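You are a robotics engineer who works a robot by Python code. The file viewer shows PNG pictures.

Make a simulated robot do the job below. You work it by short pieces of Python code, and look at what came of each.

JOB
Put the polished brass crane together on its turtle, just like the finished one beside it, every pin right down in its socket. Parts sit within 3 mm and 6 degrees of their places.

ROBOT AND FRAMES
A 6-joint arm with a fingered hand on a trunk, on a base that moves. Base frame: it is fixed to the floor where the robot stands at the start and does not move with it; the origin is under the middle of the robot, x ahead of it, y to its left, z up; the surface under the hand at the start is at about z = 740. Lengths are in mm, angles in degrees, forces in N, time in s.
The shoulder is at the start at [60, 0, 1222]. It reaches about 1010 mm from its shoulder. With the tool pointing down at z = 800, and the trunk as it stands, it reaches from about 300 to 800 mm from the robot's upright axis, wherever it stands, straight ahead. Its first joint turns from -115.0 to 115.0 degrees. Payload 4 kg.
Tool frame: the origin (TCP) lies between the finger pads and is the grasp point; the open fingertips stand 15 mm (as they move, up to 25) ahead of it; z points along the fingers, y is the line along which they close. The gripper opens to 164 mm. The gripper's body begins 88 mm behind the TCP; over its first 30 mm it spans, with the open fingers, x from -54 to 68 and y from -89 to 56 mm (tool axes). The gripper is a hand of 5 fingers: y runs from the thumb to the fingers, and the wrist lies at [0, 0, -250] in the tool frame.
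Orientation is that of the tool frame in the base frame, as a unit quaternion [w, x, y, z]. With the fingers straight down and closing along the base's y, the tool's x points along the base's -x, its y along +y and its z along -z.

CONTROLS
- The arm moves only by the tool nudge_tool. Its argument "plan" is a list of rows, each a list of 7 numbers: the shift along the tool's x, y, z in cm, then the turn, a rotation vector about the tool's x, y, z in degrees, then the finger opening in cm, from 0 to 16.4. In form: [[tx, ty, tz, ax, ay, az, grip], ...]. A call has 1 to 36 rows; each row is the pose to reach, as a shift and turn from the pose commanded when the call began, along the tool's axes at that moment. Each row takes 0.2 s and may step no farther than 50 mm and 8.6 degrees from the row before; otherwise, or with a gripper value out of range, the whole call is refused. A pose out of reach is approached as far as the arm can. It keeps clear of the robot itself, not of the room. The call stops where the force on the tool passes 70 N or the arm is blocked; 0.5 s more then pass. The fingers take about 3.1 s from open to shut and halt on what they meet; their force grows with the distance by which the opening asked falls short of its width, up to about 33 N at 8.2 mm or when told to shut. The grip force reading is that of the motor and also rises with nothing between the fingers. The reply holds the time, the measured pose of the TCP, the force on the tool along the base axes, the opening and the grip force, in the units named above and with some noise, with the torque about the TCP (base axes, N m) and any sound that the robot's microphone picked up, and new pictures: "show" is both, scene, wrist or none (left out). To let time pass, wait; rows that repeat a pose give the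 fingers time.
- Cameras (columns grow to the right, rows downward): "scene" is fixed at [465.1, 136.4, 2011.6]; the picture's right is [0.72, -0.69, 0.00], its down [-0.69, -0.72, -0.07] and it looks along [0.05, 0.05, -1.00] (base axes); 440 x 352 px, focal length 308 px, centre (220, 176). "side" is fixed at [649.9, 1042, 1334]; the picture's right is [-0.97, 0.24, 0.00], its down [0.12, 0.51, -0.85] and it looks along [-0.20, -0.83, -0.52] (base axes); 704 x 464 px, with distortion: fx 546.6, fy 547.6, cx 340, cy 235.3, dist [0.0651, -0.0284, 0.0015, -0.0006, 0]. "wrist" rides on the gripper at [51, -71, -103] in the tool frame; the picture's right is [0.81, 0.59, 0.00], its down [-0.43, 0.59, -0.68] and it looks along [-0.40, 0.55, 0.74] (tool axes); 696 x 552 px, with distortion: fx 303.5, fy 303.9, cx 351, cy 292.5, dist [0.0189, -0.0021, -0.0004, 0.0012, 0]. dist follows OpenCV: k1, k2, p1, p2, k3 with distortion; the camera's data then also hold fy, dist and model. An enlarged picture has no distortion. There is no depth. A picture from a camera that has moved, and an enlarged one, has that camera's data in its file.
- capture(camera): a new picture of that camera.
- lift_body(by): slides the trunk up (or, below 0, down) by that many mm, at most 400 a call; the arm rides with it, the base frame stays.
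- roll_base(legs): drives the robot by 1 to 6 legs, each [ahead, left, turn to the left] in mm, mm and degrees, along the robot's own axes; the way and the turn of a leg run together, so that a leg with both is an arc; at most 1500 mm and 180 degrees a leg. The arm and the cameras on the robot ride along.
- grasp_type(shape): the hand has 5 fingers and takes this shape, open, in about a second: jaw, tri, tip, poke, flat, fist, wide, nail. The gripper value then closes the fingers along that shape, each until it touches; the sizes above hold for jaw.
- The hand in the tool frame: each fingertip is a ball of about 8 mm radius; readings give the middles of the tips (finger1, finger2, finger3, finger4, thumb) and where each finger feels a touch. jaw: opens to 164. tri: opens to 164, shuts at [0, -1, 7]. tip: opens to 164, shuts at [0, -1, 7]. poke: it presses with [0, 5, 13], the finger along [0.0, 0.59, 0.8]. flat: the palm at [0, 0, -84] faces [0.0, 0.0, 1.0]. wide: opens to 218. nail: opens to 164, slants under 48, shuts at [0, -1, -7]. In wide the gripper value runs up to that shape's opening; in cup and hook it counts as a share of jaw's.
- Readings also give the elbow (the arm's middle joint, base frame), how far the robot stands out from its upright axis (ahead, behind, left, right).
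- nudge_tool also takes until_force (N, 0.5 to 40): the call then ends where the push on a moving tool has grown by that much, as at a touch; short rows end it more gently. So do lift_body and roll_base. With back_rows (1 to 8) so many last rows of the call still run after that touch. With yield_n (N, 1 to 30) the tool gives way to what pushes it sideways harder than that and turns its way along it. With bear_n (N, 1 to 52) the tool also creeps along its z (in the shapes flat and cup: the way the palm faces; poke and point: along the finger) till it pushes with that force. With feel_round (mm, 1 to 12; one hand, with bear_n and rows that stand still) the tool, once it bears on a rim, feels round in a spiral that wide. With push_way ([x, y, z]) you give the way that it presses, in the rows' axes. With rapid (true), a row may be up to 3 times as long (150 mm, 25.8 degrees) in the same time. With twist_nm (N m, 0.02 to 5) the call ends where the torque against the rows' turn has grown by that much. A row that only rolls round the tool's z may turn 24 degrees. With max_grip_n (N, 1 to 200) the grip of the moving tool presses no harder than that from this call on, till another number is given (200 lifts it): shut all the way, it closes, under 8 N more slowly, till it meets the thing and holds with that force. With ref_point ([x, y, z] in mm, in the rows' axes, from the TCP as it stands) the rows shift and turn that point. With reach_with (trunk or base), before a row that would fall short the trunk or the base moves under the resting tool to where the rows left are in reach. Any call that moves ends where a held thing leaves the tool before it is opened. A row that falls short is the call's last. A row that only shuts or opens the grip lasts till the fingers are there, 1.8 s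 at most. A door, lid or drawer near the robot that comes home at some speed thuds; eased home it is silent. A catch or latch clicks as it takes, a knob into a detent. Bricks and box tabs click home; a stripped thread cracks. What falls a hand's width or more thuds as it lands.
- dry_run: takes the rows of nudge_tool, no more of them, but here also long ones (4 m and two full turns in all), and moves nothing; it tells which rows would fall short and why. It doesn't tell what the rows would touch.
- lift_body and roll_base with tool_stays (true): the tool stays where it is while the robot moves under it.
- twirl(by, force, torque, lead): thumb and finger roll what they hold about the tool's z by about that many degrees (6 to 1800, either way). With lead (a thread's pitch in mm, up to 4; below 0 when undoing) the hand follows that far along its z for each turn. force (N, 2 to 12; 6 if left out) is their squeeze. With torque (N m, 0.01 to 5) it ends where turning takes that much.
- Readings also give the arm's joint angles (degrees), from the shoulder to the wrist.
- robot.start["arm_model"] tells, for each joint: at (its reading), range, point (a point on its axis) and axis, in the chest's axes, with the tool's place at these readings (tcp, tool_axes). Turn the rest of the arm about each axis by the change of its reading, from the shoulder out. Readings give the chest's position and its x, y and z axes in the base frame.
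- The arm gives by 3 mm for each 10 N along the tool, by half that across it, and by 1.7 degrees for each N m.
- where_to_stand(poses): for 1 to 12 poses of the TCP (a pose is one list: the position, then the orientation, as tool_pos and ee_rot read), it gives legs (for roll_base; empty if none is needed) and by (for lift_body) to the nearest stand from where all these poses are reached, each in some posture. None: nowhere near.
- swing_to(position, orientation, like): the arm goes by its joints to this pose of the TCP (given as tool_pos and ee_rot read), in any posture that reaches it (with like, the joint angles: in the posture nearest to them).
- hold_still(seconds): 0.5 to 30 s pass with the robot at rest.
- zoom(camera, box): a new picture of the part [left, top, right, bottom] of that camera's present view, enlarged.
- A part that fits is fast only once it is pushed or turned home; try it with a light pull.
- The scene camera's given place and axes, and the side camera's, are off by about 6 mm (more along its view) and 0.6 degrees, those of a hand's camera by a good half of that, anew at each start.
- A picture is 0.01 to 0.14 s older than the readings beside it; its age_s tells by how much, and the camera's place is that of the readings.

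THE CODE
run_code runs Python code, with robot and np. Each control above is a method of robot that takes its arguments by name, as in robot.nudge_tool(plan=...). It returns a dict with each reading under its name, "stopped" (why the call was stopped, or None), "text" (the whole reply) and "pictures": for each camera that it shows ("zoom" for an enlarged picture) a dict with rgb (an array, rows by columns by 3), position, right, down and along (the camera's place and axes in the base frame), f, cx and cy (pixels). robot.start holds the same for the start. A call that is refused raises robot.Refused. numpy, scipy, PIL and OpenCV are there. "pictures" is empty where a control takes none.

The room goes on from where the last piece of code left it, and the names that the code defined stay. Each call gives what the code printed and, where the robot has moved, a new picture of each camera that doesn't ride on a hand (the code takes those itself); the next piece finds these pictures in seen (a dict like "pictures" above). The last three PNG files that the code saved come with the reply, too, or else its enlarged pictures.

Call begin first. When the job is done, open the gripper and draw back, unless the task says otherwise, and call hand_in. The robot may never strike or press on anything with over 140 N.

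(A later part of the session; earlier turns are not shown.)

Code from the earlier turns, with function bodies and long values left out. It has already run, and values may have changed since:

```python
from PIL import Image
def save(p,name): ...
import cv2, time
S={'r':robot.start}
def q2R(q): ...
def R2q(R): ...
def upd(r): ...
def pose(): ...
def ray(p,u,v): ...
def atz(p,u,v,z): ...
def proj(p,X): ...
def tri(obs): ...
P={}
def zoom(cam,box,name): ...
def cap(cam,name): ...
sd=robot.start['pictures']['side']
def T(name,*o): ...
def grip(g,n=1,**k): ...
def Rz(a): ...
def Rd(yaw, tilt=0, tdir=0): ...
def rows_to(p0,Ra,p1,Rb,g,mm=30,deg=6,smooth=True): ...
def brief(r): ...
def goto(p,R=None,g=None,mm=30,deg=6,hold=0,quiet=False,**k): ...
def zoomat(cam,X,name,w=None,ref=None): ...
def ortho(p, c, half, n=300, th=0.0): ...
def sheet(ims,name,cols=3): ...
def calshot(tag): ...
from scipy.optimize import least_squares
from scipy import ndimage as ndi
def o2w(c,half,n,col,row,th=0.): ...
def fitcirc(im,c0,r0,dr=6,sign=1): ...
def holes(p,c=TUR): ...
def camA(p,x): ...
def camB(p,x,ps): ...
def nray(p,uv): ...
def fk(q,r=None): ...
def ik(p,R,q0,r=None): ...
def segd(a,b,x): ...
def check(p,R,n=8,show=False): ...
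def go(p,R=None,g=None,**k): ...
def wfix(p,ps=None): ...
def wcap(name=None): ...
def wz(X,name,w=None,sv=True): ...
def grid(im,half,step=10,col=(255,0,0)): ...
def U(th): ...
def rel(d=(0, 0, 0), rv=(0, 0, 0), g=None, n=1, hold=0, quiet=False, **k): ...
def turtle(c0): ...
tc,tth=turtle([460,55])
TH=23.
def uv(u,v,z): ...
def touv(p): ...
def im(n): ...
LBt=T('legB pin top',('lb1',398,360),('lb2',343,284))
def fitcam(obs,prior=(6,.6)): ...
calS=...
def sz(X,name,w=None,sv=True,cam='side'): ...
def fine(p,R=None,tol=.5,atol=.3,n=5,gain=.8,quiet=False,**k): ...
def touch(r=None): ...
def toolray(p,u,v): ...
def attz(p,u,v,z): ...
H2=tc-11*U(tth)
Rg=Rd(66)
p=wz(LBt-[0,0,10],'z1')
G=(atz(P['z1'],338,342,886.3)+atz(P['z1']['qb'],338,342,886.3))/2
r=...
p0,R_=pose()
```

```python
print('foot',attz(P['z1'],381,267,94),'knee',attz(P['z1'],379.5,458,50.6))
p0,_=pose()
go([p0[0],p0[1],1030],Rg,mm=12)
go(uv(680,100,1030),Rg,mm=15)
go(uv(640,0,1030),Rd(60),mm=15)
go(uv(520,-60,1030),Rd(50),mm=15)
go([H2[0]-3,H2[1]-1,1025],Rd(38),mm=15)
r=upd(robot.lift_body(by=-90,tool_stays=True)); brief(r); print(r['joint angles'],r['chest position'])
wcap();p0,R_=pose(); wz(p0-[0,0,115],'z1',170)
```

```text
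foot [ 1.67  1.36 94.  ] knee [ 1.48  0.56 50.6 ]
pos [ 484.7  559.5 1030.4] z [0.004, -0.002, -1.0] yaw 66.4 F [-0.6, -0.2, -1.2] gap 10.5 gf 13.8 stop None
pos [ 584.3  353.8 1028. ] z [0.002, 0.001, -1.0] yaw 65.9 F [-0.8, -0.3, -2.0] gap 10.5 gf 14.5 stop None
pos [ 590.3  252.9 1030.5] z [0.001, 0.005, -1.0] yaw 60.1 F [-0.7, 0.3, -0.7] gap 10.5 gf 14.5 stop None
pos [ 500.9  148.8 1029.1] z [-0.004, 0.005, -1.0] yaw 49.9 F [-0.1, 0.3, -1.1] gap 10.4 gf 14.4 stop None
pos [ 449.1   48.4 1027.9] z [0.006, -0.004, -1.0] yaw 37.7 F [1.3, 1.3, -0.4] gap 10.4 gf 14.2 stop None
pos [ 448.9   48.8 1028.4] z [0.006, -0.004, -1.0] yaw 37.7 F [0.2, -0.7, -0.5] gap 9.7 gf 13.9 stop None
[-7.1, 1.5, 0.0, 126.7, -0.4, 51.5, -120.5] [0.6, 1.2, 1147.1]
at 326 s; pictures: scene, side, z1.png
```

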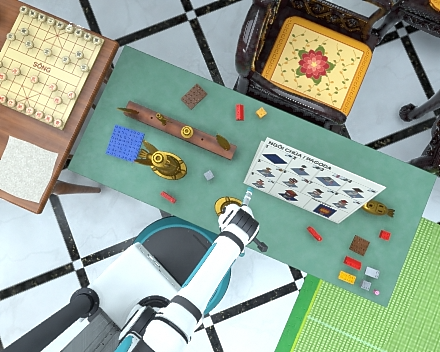

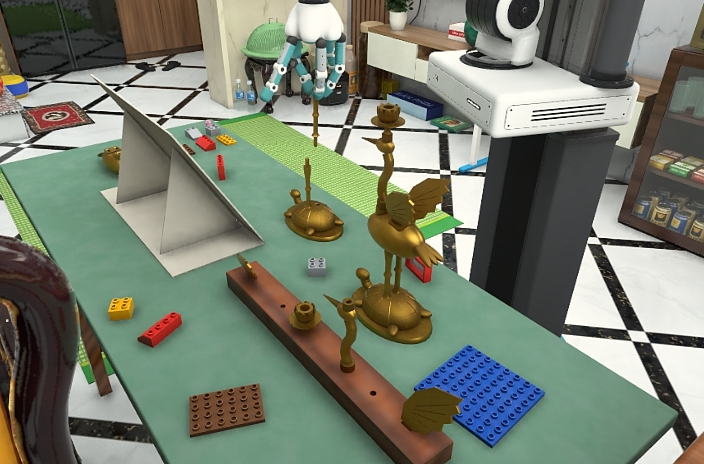

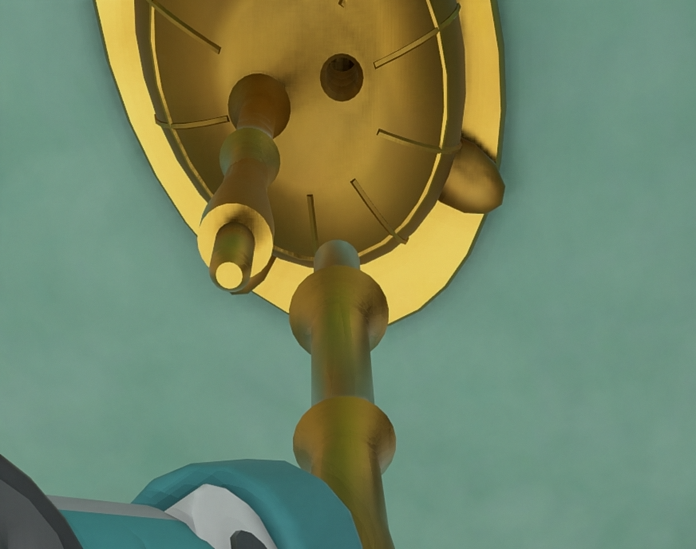

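```python
print('foot',attz(P['z1'],338.5,314,94),'knee',attz(P['z1'],344,443,50.6), atz(P['z1'],342,77,783))
go([H2[0]-1,H2[1]-1,925],Rd(38),mm=6,until_force=2); fine([H2[0]-1,H2[1]-1,925],Rd(38),gain=.6,tol=.8,n=3)
wcap('w1');p0,R_=pose(); wz(p0-[0,0,105],'z1'); sz(p0-[0,0,75],'z2',150)
```

```text
foot [-0.83 -0.72 94.  ] knee [ 0.23 -0.84 50.6 ] [450.08  49.79 783.  ]
pos [449.9  48.4 924. ] z [-0.005, 0.002, -1.0] yaw 38.1 F [-0.5, -0.1, -1.8] gap 10.5 gf 14.1 stop None
fine 3 [-0.05  1.33 -0.5 ] [-0.14 -0.29 -0.07] [-0.6, 0.0, -1.8]
at 333 s; pictures: scene, side, w1.png, z1.png, z2.png
```

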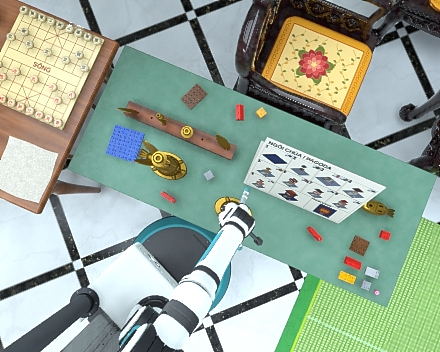

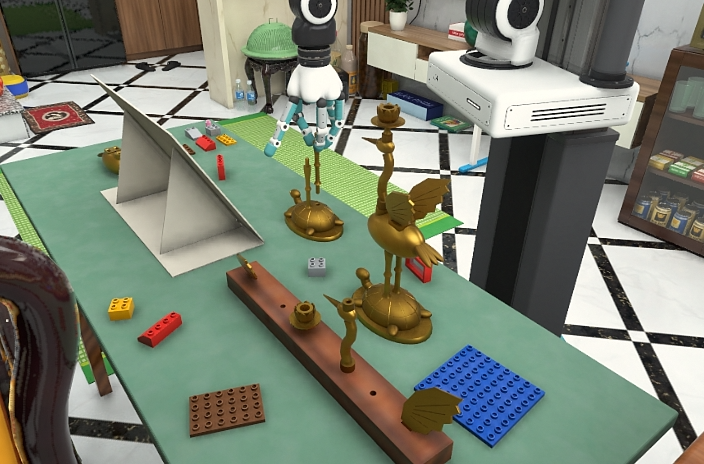

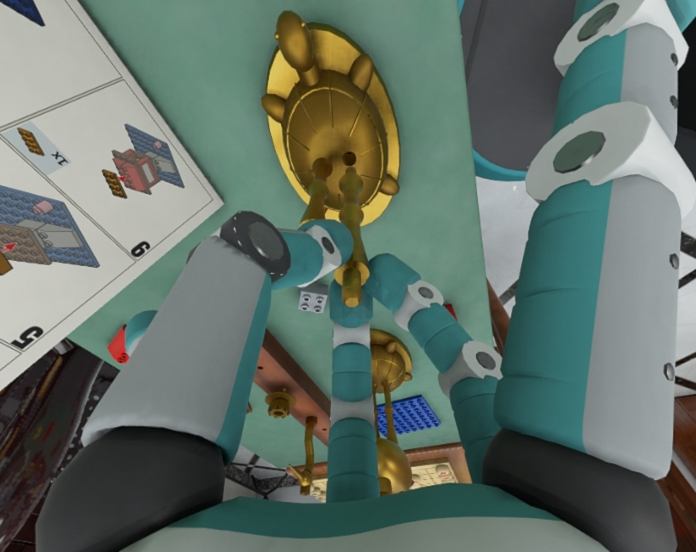

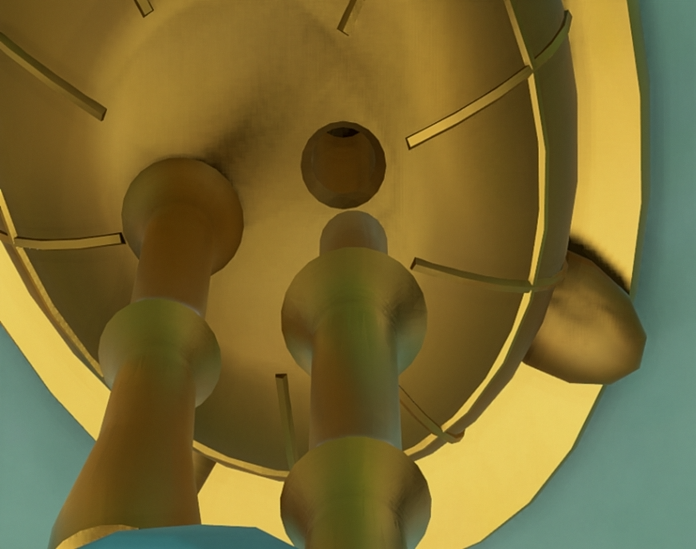

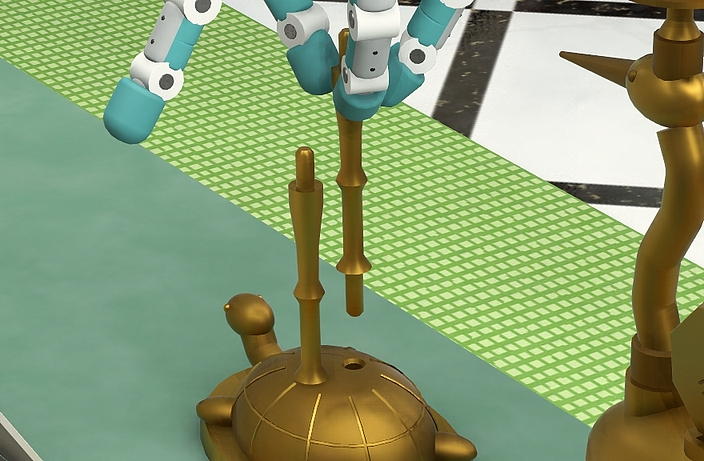

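```python
p=P['z1'];p0,R_=p['ps']
ft=attz(p,354,318,94);print('foot',ft); tipT=ft*115/94
h=atz(p['qb'],343.5,164.5,783); print(h,p0+R_@tipT)
tgt=h-R_@tipT; print(tgt)
go([tgt[0],tgt[1],902],R_,mm=3,until_force=2); fine([tgt[0],tgt[1],902],R_,gain=.6,tol=.7,until_force=2)
wcap();p0,_=pose(); wz(p0-[0,0,110],'z1'); sz(p0-[0,0,60],'z2',150)
```

```text
foot [ 0.47  0.13 94.  ]
[449.8   47.84 783.  ] [448.65  47.31 810.6 ]
[450.65  47.93 898.  ]
pos [450.   47.8 899.8] z [-0.005, 0.002, -1.0] yaw 38.1 F [0.2, -0.2, -0.1] gap 10.2 gf 13.8 stop None
fine 2 [ 0.05  0.13 -0.2 ] [0. 0. 0.] [0.5, 1.3, -1.4]
at 338 s; pictures: scene, side, z1.png, z2.png
```

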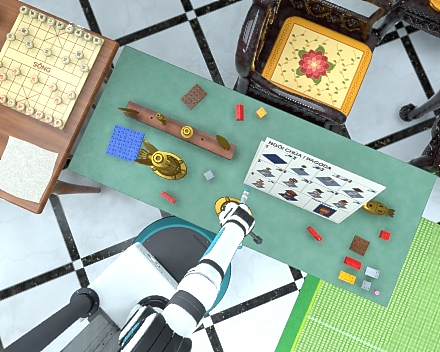

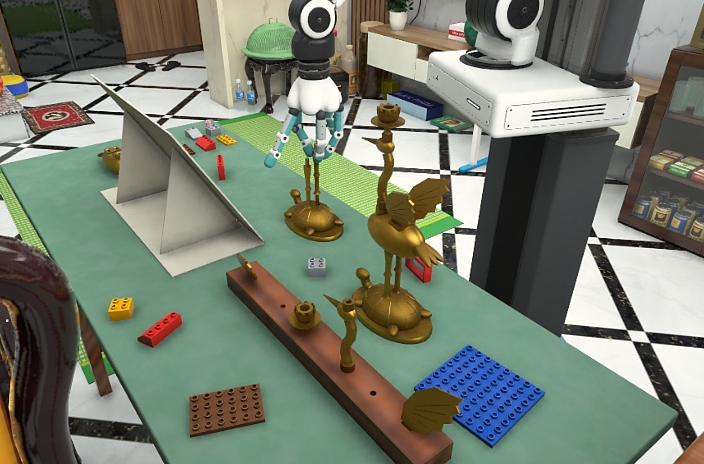

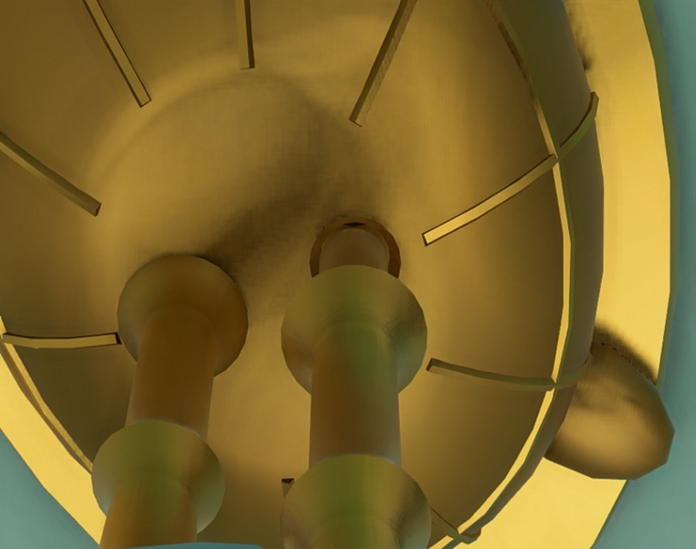

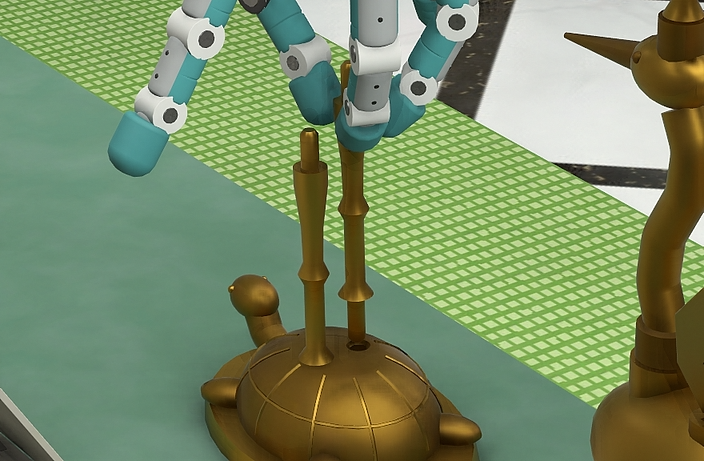

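```python
for i in range(6):
    r=rel((0,0,-5),n=5,hold=2,until_force=4)
    if r['stopped']: break
print(touch())
if pose()[0][2]<879:
    r=rel((0,0,-3),n=6,hold=2,until_force=8)
wcap();p0,_=pose(); print(p0,S['r']['mean force']); wz([455,50,810],'z1',150); sz([460,53,830],'z2',130)
```

```text
pos [449.7  48.  897.4] z [-0.003, 0.001, -1.0] yaw 38.1 F [-0.38, -0.36, -0.58] gap 10.8 gf 14.3 stop None
pos [450.5  47.6 891.7] z [-0.003, 0.001, -1.0] yaw 38.1 F [0.06, 0.29, -0.8] gap 10.8 gf 14.1 stop None
pos [450.4  47.5 886.9] z [-0.003, 0.001, -1.0] yaw 38.1 F [-0.04, -0.04, -0.83] gap 10.7 gf 13.4 stop None
pos [449.4  48.1 883.2] z [0.002, -0.006, -1.0] yaw 38.2 F [-0.17, -0.15, -0.75] gap 10.5 gf 14.8 stop None
pos [450.2  47.2 878.9] z [0.003, -0.003, -1.0] yaw 38.2 F [-0.09, 1.17, -0.29] gap 10.8 gf 13.9 stop None
pos [451.4  48.1 876.5] z [0.003, -0.003, -1.0] yaw 38.2 F [0.3, 1.6, -0.4] gap 10.7 gf 14.1 stop stopped in row 5: the force on the tool changed by as much as was asked; the commanded pose now lies on the row's line, as far along as the tool got
 [-, [5.6, 5.9, 5.9], [-3.7, 4.6, 6.8], -, [-0.5, -8.1, 5.3]]
pos [451.3  48.  876.3] z [0.003, -0.003, -1.0] yaw 38.2 F [-2.11, 0.86, 7.92] gap 10.5 gf 14.2 stop stopped in row 8: the force on the tool changed by as much as was asked; the commanded pose now lies on the row's line, as far along as the tool got
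[451.3  48.  876.1] [-0.36, 0.77, 1.48]
at 350 s; pictures: scene, side, z1.png, z2.png
```

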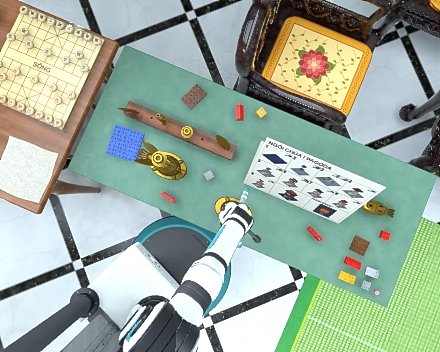

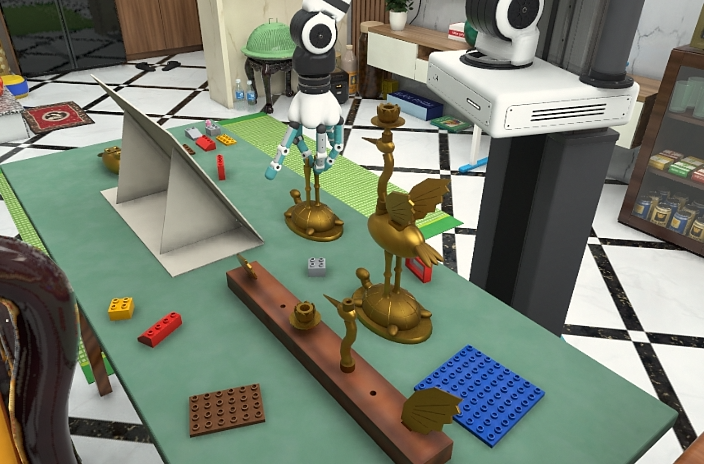

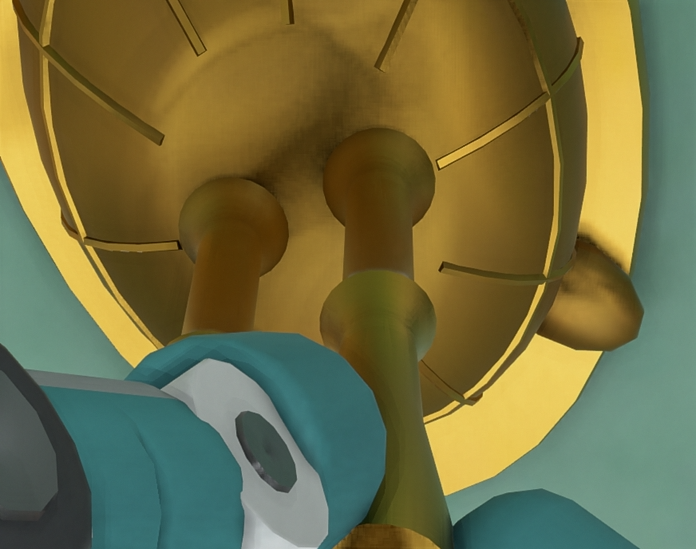

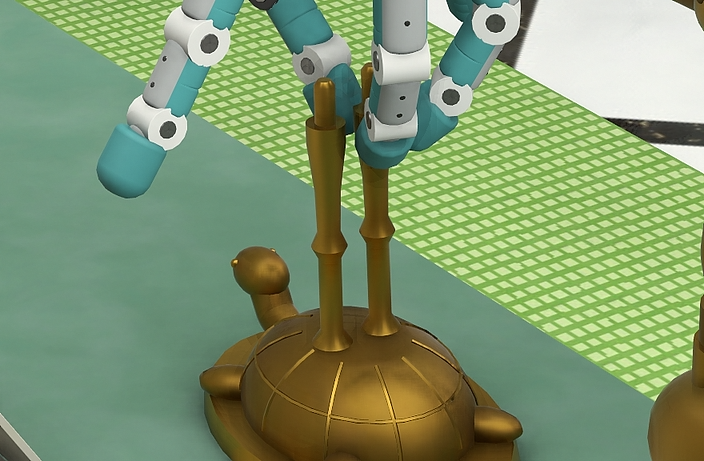

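```python
r=rel(g=40,hold=5); print(touch())
p0,R_=pose()
go([p0[0],p0[1],945],R_,mm=5,until_force=3)
go([tc[0],tc[1],960],Rd(56),g=120,mm=10,hold=4)
wcap(); wz([tc[0],tc[1],870],'l1',130,sv=False)
go([tc[0],tc[1],960],Rd(-34),mm=10)
wcap(); wz([tc[0],tc[1],870],'l2',130,sv=False)
sheet([im('l1'),im('l2')],'sh1',2); sz([460,53,850],'l3',130)
```

```text
pos [451.3  48.8 876.1] z [0.002, -0.006, -1.0] yaw 38.2 F [-0.12, 0.29, 0.43] gap 40.1 gf 0.1 stop None
none
pos [449.6  47.4 945.4] z [0.003, -0.003, -1.0] yaw 38.2 F [0.4, 0.2, 0.2] gap 40.2 gf 0.1 stop None
pos [461.6  54.5 960.2] z [0.002, 0.001, -1.0] yaw 56.2 F [0.22, 0.01, 0.2] gap 116.8 gf 0.1 stop None
pos [461.7  51.9 959.4] z [-0.002, -0.001, -1.0] yaw -34.2 F [-0.1, 0.2, 0.1] gap 116.8 gf 0.0 stop None
at 363 s; pictures: scene, side, sh1.png, l3.png
```

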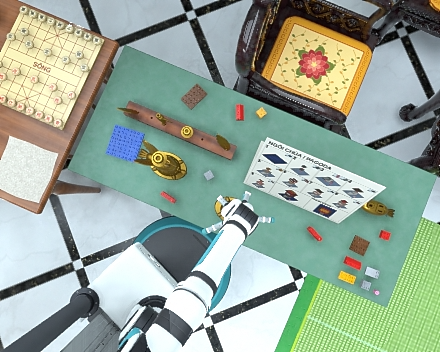

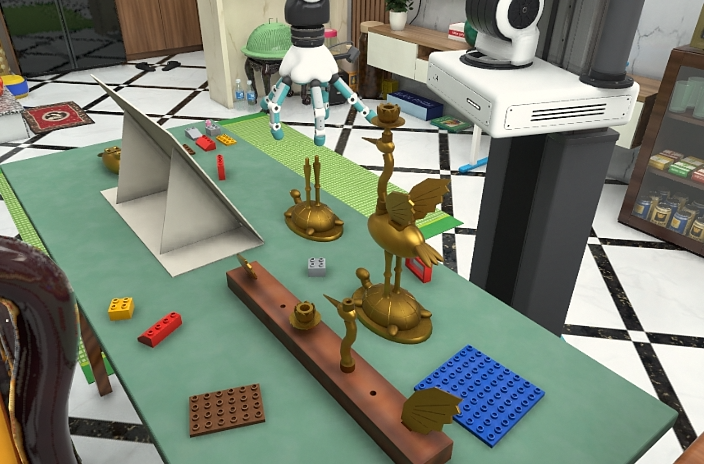

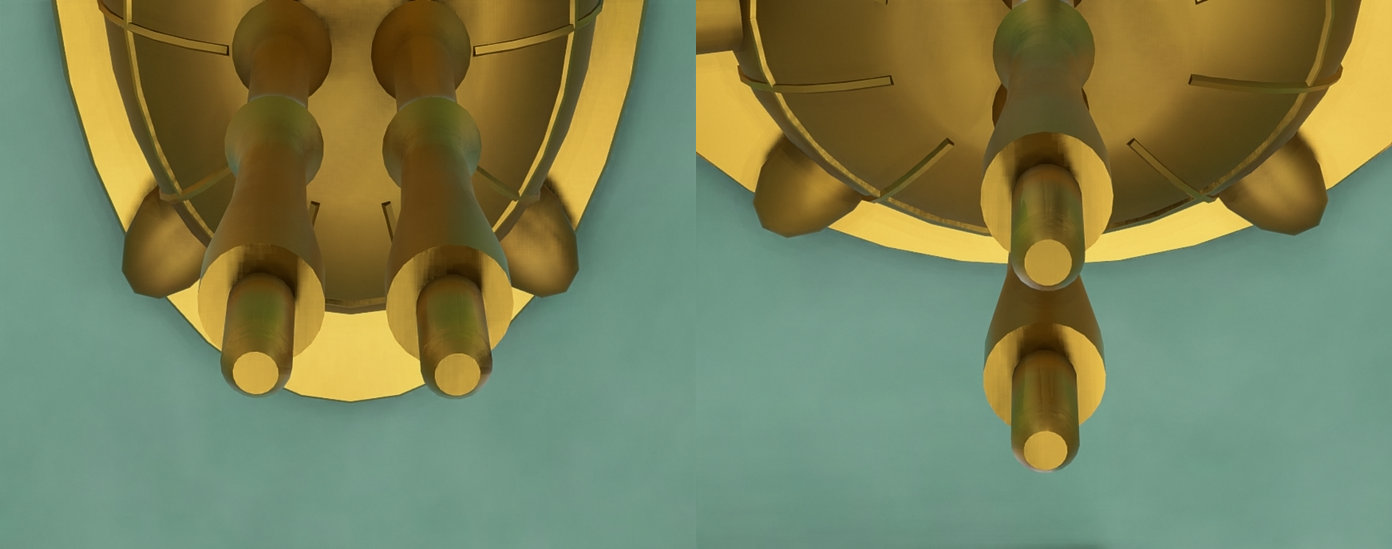

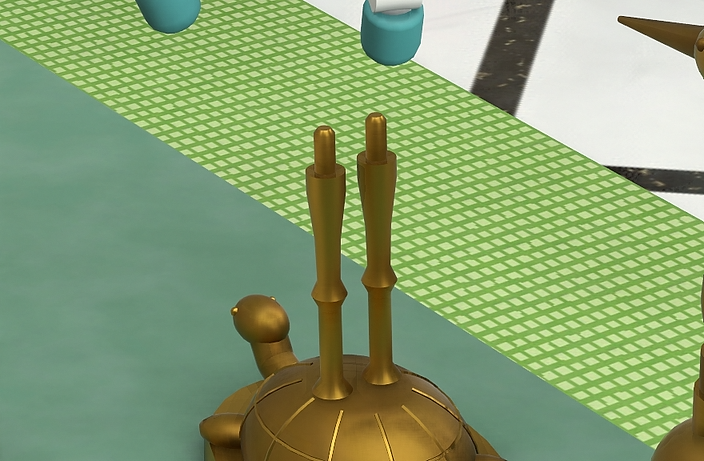

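```python
L1=T('leg far top',('l1',255,372),('l2',349,450),('l3',324,129));L2=T('leg near top',('l1',457,374),('l2',351,262),('l3',375,116))
print(np.linalg.norm(L1-L2),np.degrees(np.arctan2(*(L1-L2)[[1,0]])))
T('leg far top',('l1',255,372),('l2',349,450));T('leg near top',('l1',457,374),('l2',351,262))
go([470,55,1020],Rd(-31),mm=15)
r=upd(robot.lift_body(by=150)); brief(r)
upd(robot.grasp_type(shape='jaw')); S['g']=160
print(check(uv(400,175,1170),Rd(-31),show=True))
go(uv(400,175,1170),Rd(-31),mm=15)
wcap('w1'); wz(uv(509,185,880),'ms1',150,sv=False);wz(uv(509,185,1030),'ms2',200,sv=False)
sheet([im('ms1'),im('ms2')],'sh1',2)
```

```text
leg far top [470.61  57.29 894.49] [0.45 0.32 0.38]
leg near top [449.7   49.81 894.54] [0.56 0.36 0.54]
22.20823575532335 19.688814161301988
leg far top [470.3   57.13 895.06] [0.28 0.28]
leg near top [449.36  49.64 895.27] [0.29 0.29]
pos [ 470.1   59.  1021.4] z [-0.005, 0.004, -1.0] yaw -31.4 F [0.4, -0.2, 0.1] gap 116.8 gf 0.1 stop None
pos [ 469.1   57.7 1169.2] z [-0.005, 0.004, -1.0] yaw -31.4 F [0.3, -0.1, -0.5] gap 116.8 gf 0.1 stop None
[-52.81   3.44   0.   125.81   0.02  50.76  -6.21] model dist 145 []
[]
pos [ 299.6  317.  1169.9] z [-0.002, -0.001, -1.0] yaw -31.1 F [0.2, -0.5, 0.3] gap 159.6 gf 0.0 stop None
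at 375 s; pictures: scene, side, w1.png, sh1.png
```

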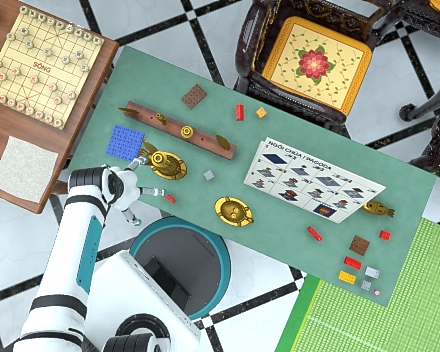

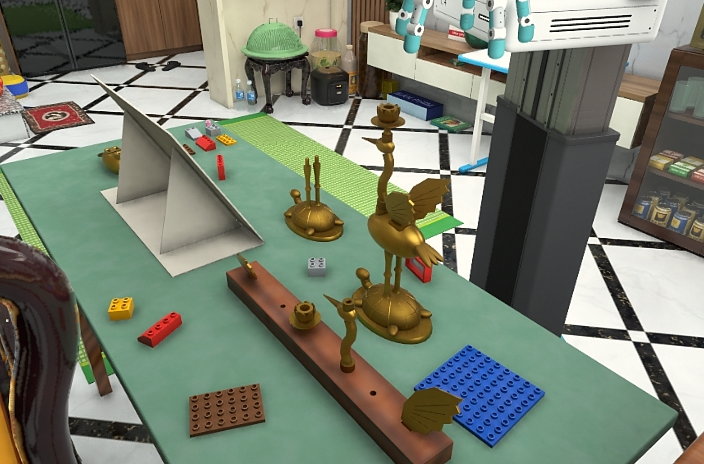

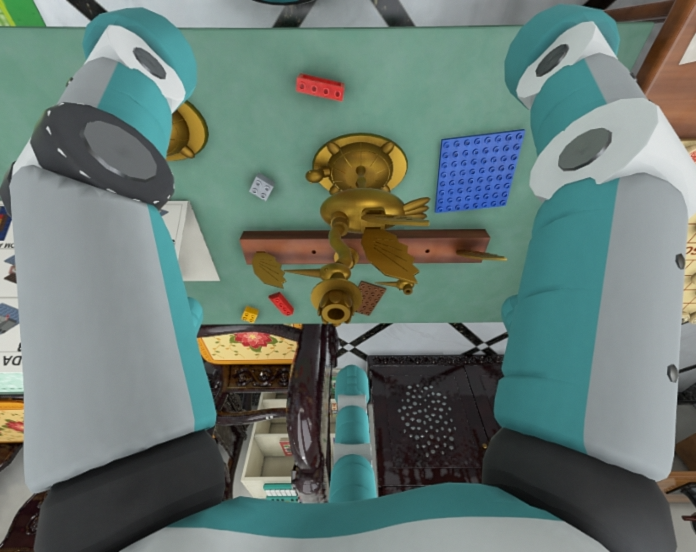

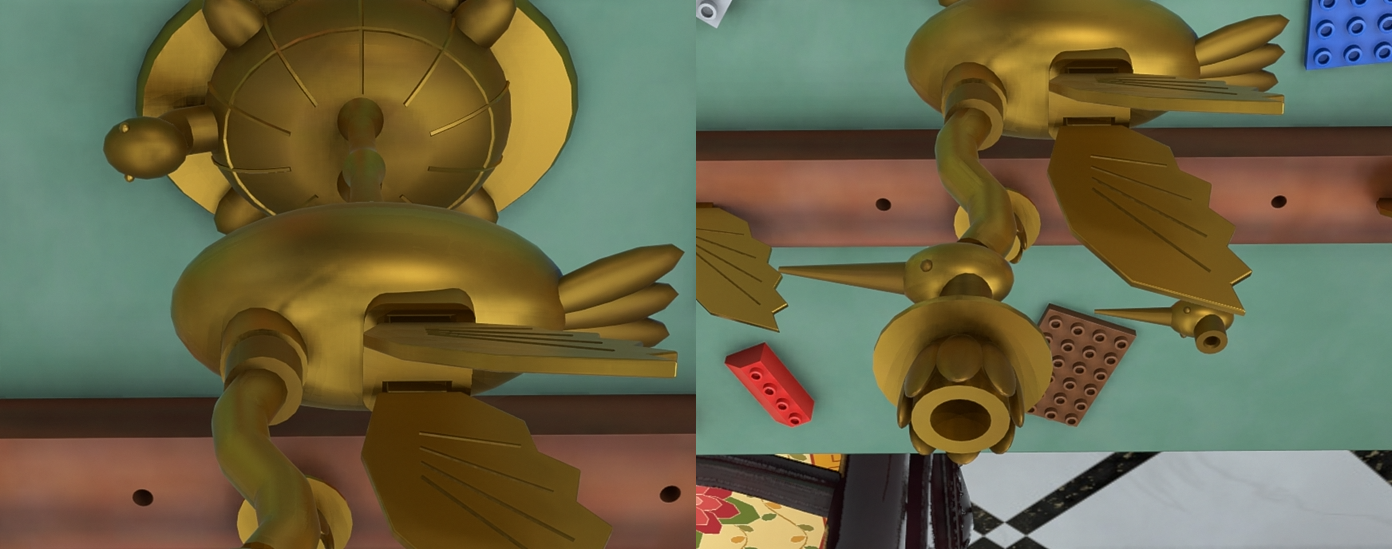

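```python
def atu(p,uu,vv,u0):
    o,d=ray(p,uu,vv); n=U(TH); return touv(o+d*(u0-o@n)/(d@n))
p=P['ms1']
print('foot',touv(atz(p,359.5,121,783.5)),'knee',touv(atz(p,363,167,826.5)))
print('boss l/r',touv(atz(p,221,350,932)),touv(atz(p,307,350,932)),'collar',touv(atz(p,225,385,945)),touv(atz(p,304,385,945)))
print('pad f/r',touv(atz(p,364,360,932)),touv(atz(p,473,360,932)))
print('far slot',touv(atz(p,383,381,932)),touv(atz(p,451,381,932)),'near slot',touv(atz(p,383,315,932)),touv(atz(p,450,315,932)))
print('body ends',touv(atz(p,172,310,902)),touv(atz(p,563,290,902)))
print('lotus',touv(atz(P['ms2'],265,417,1087.5)),'beak',touv(atz(P['ms2'],85,270,1026)))
T('lotus',('ms2',265,417),('mo1',388,369),('mo2',365,363))
print(touv(T('far slot front',('ms1',383,381),('mb1',385,299))),touv(T('far slot rear',('ms1',451,381),('mb1',340,341))))
sheet([grid(ortho(p,uv(509,191,932),60,720,TH),60,5)],'sh',1)
```

```text
foot [500.46 191.53 783.5 ] knee [498.74 191.43 826.5 ]
boss l/r [504.86 150.39 932.  ] [504.94 173.45 932.  ] collar [507.84 151.89 945.  ] [507.92 172.64 945.  ]
pad f/r [508.  188.8 932. ] [508.11 218.21 932.  ]
far slot [514.44 194.12 932.  ] [514.51 212.68 932.  ] near slot [494.74 193.51 932.  ] [494.8  211.16 932.  ]
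body ends [508.86 134.88 902.  ] [503.07 245.91 902.  ]
lotus [ 508.58  161.94 1087.5 ] beak [ 510.12  106.79 1026.  ]
lotus [ 406.2   347.46 1086.69] [0.77 0.95 0.79]
far slot front [393.3  374.6  940.57] [2.6 2.6]
far slot rear [386.11 391.35 940.83] [2.4 2.4]
[508.4  191.15 940.57] [508.33 209.38 940.83]
at 375 s; pictures: sh.png
```

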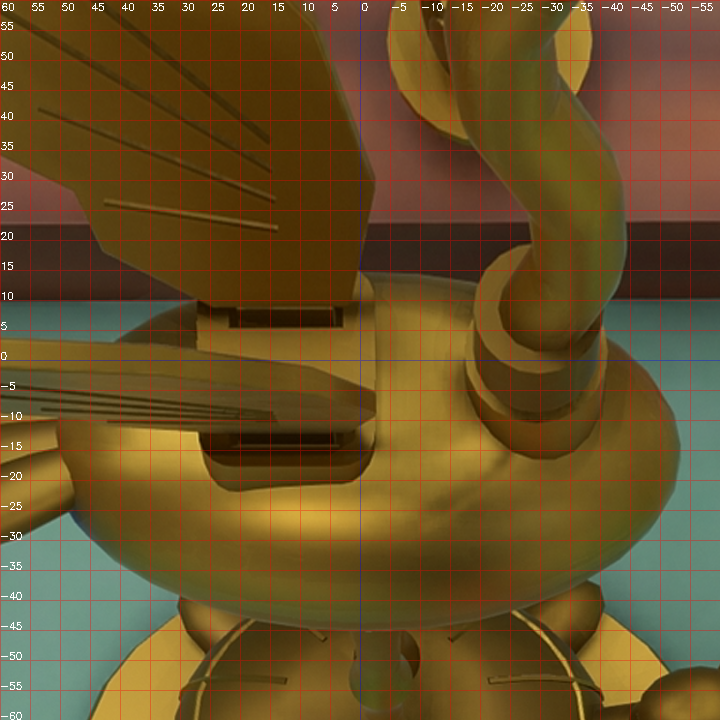

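```python
go([460,0,1170],Rd(-31),mm=20)
r=upd(robot.roll_base(legs=[[129,-304,0]])); print(r['text'])
```

```text
pos [ 463.6   -0.5 1169.3] z [0.007, 0.002, -1.0] yaw -30.9 F [-0.4, 0.0, -0.4] gap 159.6 gf 0.1 stop None
t: 383.8
tool_pos: [589.7, -301.9, 1168.9]
ee_rot: [0.002, 0.265, 0.964, 0.002]
force: [-0.1, 0.2, 1.0]
wrist_torque: [0.03, 0.01, 0.02]
finger_gap: 159.6
grasp_force: 0.1
shape: jaw
fingertips: [[84.5, -26.7, 6.3], [51.6, 70.9, 6.1], [-52.2, 72.1, 7.1], [-82.7, -27.2, 5.9], [-0.1, -88.6, 7.0]]
joint angles: [0.3, 3.6, 0.0, 125.5, 0.2, 50.5, -59.5]
elbow: [249.5, -302.6, 1645.4]
trunk travel left (down, up): [-824.0, 166.0]
robot x, y, heading: [126.9, -302.4, 0.3]
stands out: [555.0, 341.0, 308.0, 308.0]
chest position: [129.1, -301.7, 1295.4]
chest axes: [[1.0, 0.0031, -0.001], [-0.0031, 1.0, -0.0006], [0.001, 0.0006, 1.0]]
at 384 s; pictures: scene, side
```

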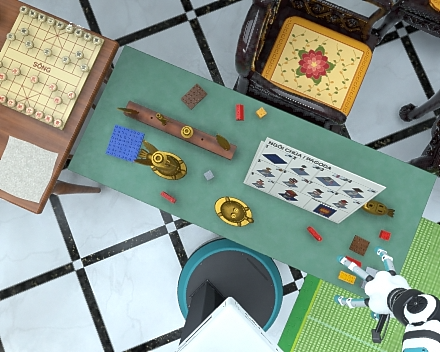

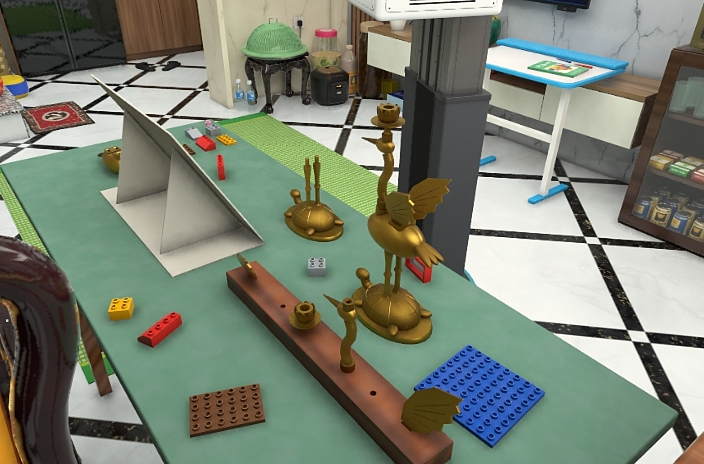

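```python
r=upd(robot.lift_body(by=-130,tool_stays=True)); print(r['joint angles'],r['chest position'])
go(uv(600,-720,1100),Rd(0),mm=20)
go(uv(650,-730,940),Rd(0),mm=15)
wcap('w1'); wz(uv(685,-645,780),'bd1',200,sv=False)
go(uv(650,-740,960),Rd(-120),mm=15)
go(uv(700,-730,930),Rd(-247),mm=15)
wcap('w2'); wz(uv(685,-645,780),'bd2',200,sv=False)
sheet([im('bd1'),im('bd2')],'sh1',2); print(S['r']['joint angles'])
```

```text
[0.3, -5.4, 0.0, 115.1, 0.2, 69.9, -59.4] [129.5, -301.1, 1165.3]
pos [ 832.4 -428.5 1097.1] z [0.0, 0.0, -1.0] yaw 0.3 F [-0.3, 0.4, 0.6] gap 159.6 gf 0.0 stop None
pos [ 883.7 -417.4  940.6] z [-0.004, -0.002, -1.0] yaw -0.3 F [-0.4, -0.8, 0.9] gap 159.6 gf 0.0 stop None
pos [ 889.4 -429.3  958.8] z [0.005, 0.003, -1.0] yaw -119.9 F [-0.2, 0.4, 0.9] gap 159.6 gf 0.0 stop None
pos [ 929.8 -398.   930. ] z [-0.005, -0.004, -1.0] yaw 113.0 F [-0.5, 0.2, 0.3] gap 159.6 gf 0.1 stop None
[7.5, 70.4, 0.0, 34.1, -0.2, 75.5, 149.7]
at 407 s; pictures: scene, side, w1.png, w2.png, sh1.png
```

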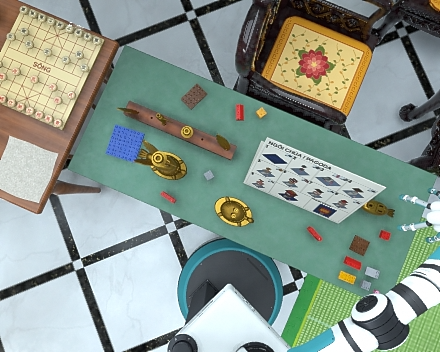

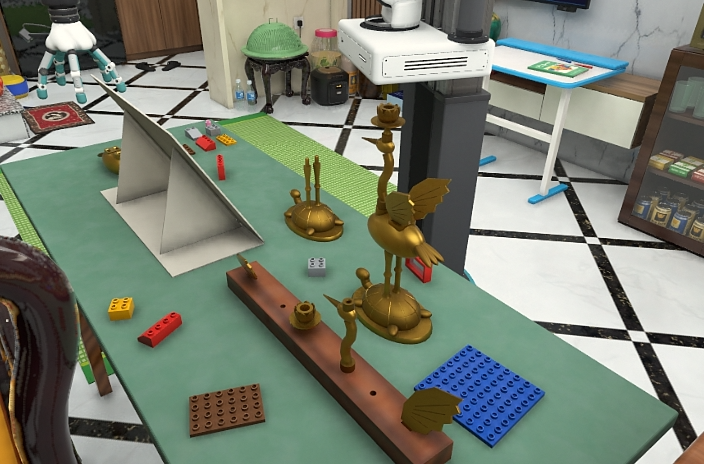

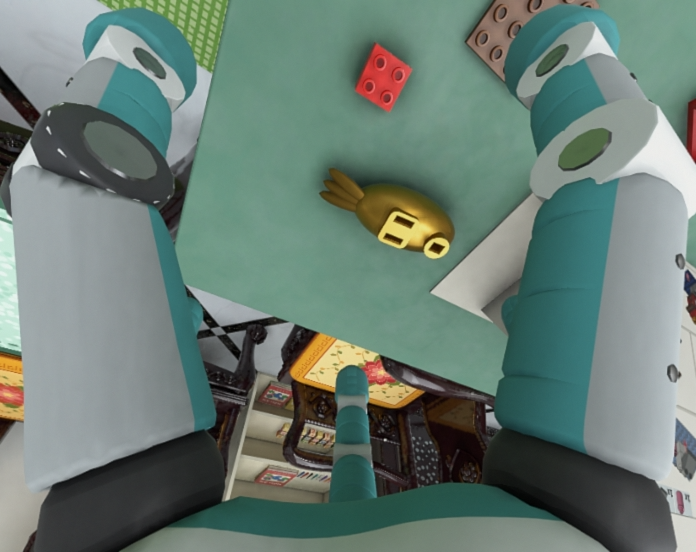

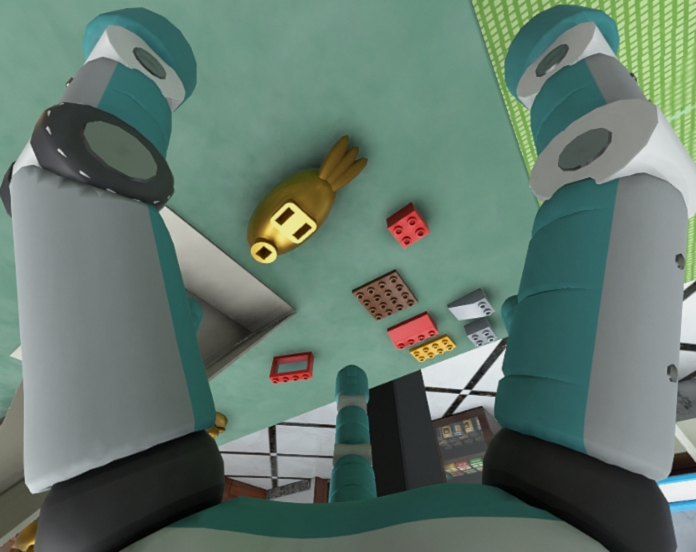

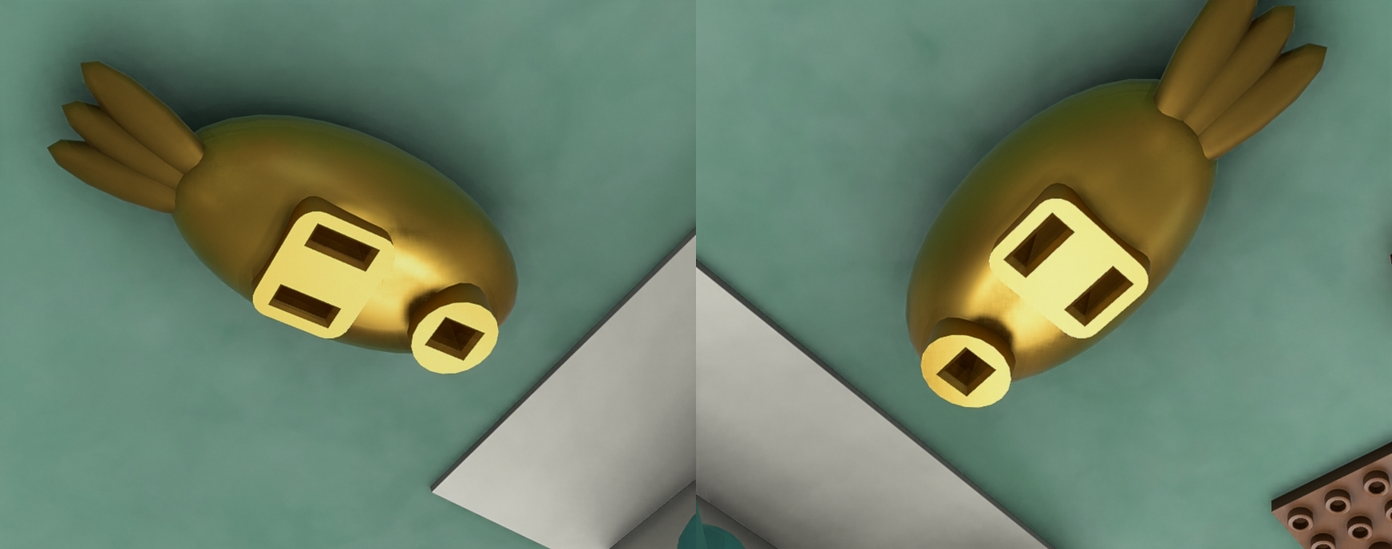

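```python
pr=[((445,317),(300,370)),((484,333),(271,395)),((464,360),(241,372)),((425,343),(270,347)),
    ((318,223),(438,282)),((379,250),(391,325)),((366,271),(370,310)),((304,243),(417,266)),
    ((280,283),(378,229)),((341,309),(329,277)),((329,328),(308,261)),((268,302),(357,213))]
XB=[]
for a,b in pr:
    X,e=tri([(P['bd1'],*a),(P['bd2'],*b)]); XB.append(X); print(touv(X),e)
XB=np.array(XB); nk=XB[:4].mean(0); sl=XB[4:].mean(0); d=nk-sl; print(d,np.linalg.norm(d[:2]),np.degrees(np.arctan2(d[1],d[0])), XB[8:].mean(0)-XB[4:8].mean(0))
print('leaf base',touv(atz(P['bd1'],432,490,742)),touv(atz(P['w2'],295,312,742)))
print('leaf top',touv(T('lt',('e1c',274,84),('e2c',5,5))) if 0 else touv(tri([(P['e1c'],274,84),(camA(sd,calS),91,74)])[0]))
bh=np.degrees(np.arctan2(d[1],d[0])); BC=nk-30*U(bh)
sheet([grid(ortho(P['bd1'],[BC[0],BC[1],766],100,600,bh-90),100),grid(ortho(P['bd2'],[BC[0],BC[1],766],100,600,bh-90),100)],'sh',2)
```

```text
[ 676.43 -621.39  795.15] [0.37 0.37]
[ 675.07 -608.32  794.75] [0.51 0.51]
[ 685.09 -606.88  794.23] [0.77 0.77]
[ 686.22 -620.05  794.51] [0.33 0.33]
[ 672.85 -667.03  790.32] [0.61 0.61]
[ 670.7  -648.6   791.12] [0.66 0.66]
[ 677.5  -647.54  791.26] [0.53 0.53]
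[ 679.62 -666.24  790.25] [0.16 0.16]
[ 693.04 -664.87  789.89] [0.45 0.45]
[ 690.85 -645.74  790.8 ] [0.47 0.47]
[ 697.45 -645.    791.2 ] [0.44 0.44]
[ 699.51 -664.26  790.51] [0.21 0.21]
[-20.54  36.91   3.99] 42.23850961321114 119.1008202653837 [17.52 10.03 -0.14]
leaf base [ 760.86 -540.06  742.  ] [ 566.63 -538.42  742.  ]
leaf top [ 719.83 -541.76 1004.78]
at 407 s; pictures: sh.png
```

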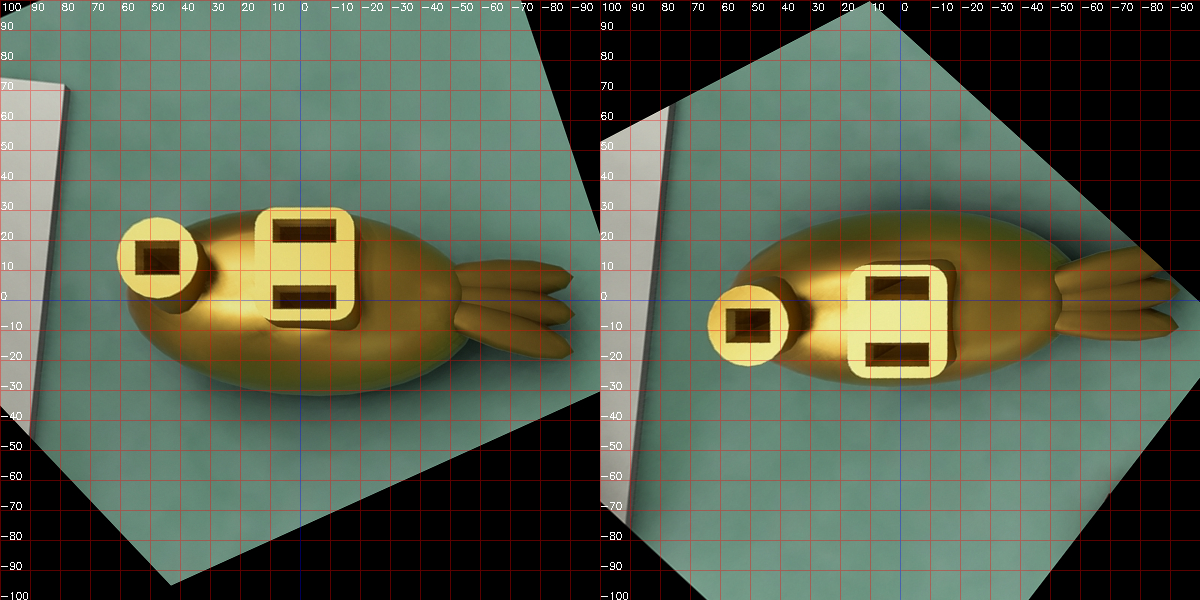

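```python
def quadfit(p,c,w=5,dark_in=True,trim=.18):
    g=ndi.gaussian_filter(np.asarray(p['rgb']).astype(float).sum(2),.7); c=np.array(c,float); n=len(c)
    for it in range(3):
        L=[];cen=c.mean(0);err=[]
        for i in range(n):
            a,b=c[i],c[(i+1)%n]; t=(b-a)/np.linalg.norm(b-a); nn=np.array([t[1],-t[0]])
            if nn@(a-cen)<0: nn=-nn
            s=np.linspace(trim,1-trim,25); o=np.linspace(-w,w,int(8*w)+1); B=a+np.outer(s,b-a)
            V=ndi.map_coordinates(g,[B[:,1:2]+nn[1]*o,B[:,0:1]+nn[0]*o],order=3); D=np.gradient(V,axis=1)
            D=D if dark_in else np.abs(D)
            k=o[D.argmax(1)]; f=least_squares(lambda x:x[0]+x[1]*(s-.5)-k,[np.median(k),0],loss='cauchy',f_scale=.3)
            err.append(np.median(np.abs(f.fun))); L.append((a+nn*(f.x[0]-f.x[1]/2),b+nn*(f.x[0]+f.x[1]/2)))
        H=[np.cross([*a,1],[*b,1]) for a,b in L]
        c=np.array([(lambda x:x[:2]/x[2])(np.cross(H[i-1],H[i])) for i in range(n)]); w=max(w*.6,2)
    return c,max(err)
def drawq(p,qs,name=None):
    i=np.asarray(p['rgb']).astype(np.uint8).copy()
    for q in qs:
        for u,v in np.atleast_2d(q): cv2.circle(i,(int(round(u*8)),int(round(v*8))),12,(0,0,255),-1,cv2.LINE_AA,3)
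    if name: Image.fromarray(i).save(name+'.png')
    return i
Rb=Rd(bh-360)
go(uv(695,-700,900),Rb,g=120,mm=10,hold=3)
go(uv(690,-665,850),Rb,mm=8,until_force=3)
wcap('w1'); wz(BC+[0,0,-2]+8*U(bh),'bd3',140,sv=False)
Q={}
for n in ['bd1','bd2','bd3']:
    Q[n]=[]
    for k in range(3):
        c0=proj(P[n],XB[4*k:4*k+4]) if n=='bd3' else np.array([q[n=='bd2'] for q in pr[4*k:4*k+4]])
        c,e=quadfit(P[n],c0,w=9 if n=='bd3' else 3); Q[n]+=list(c); print(n,k,round(e,2),np.abs(c-c0).max().round(1))
    Q[n]=np.array(Q[n])
drawq(P['bd3'],[Q['bd3']],'z1')
for names in (['bd1','bd2'],['bd1','bd3'],['bd1','bd2','bd3']):
    X=np.array([tri([(P[n],*Q[n][i]) for n in names])[0] for i in range(12)]); Xl=(X-BC)@Rz(bh)
    A=np.c_[Xl[4:,:2],np.ones(8)]; co=np.linalg.lstsq(A,Xl[4:,2],rcond=None)[0]; print(names,'pitch,roll',np.degrees(co[:2]),A@co-Xl[4:,2],'boss above pad plane',Xl[:4,2]-np.c_[Xl[:4,:2],np.ones(4)]@co)
print(Xl); XB=X
```

```text
pos [ 913.5 -372.3  901.6] z [0.001, 0.006, -1.0] yaw 118.9 F [-0.31, 0.14, -0.17] gap 119.4 gf 0.0 stop None
pos [ 896.  -341.7  847.1] z [0.007, -0.004, -1.0] yaw 119.1 F [0.3, 0.2, -0.1] gap 119.5 gf 0.1 stop None
bd1 0 0.0 1.4
bd1 1 0.0 2.3
bd1 2 0.0 2.1
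bd2 0 0.0 1.9
bd2 1 0.01 2.5
bd2 2 0.02 2.7
bd3 0 0.12 4.6
bd3 1 0.1 7.1
bd3 2 0.11 9.4
['bd1', 'bd2'] pitch,roll [ 0.1  -0.08] [ 0.02 -0.02  0.01 -0.   -0.01 -0.    0.01 -0.01] boss above pad plane [3.96 3.88 3.9  3.9 ]
['bd1', 'bd3'] pitch,roll [-0.01  0.44] [-0.04 -0.01  0.07  0.05 -0.05 -0.08  0.03  0.04] boss above pad plane [4.06 4.03 3.98 3.96]
['bd1', 'bd2', 'bd3'] pitch,roll [-0.06  0.25] [-0.02 -0.01  0.05  0.03 -0.03 -0.05  0.02  0.02] boss above pad plane [4.06 4.03 4.01 3.98]
[[ 23.62   4.89  -0.21]
 [ 36.91   4.92  -0.26]
 [ 36.98  -5.36  -0.32]
 [ 23.74  -5.36  -0.34]
 [-21.81  13.37  -4.17]
 [ -2.47  13.4   -4.2 ]
 [ -2.42   6.17  -4.29]
 [-21.75   6.13  -4.26]
 [-21.72  -6.78  -4.25]
 [ -2.41  -6.76  -4.25]
 [ -2.38 -13.98  -4.35]
 [-21.72 -14.05  -4.33]]
at 412 s; pictures: scene, side, w1.png, z1.png
```

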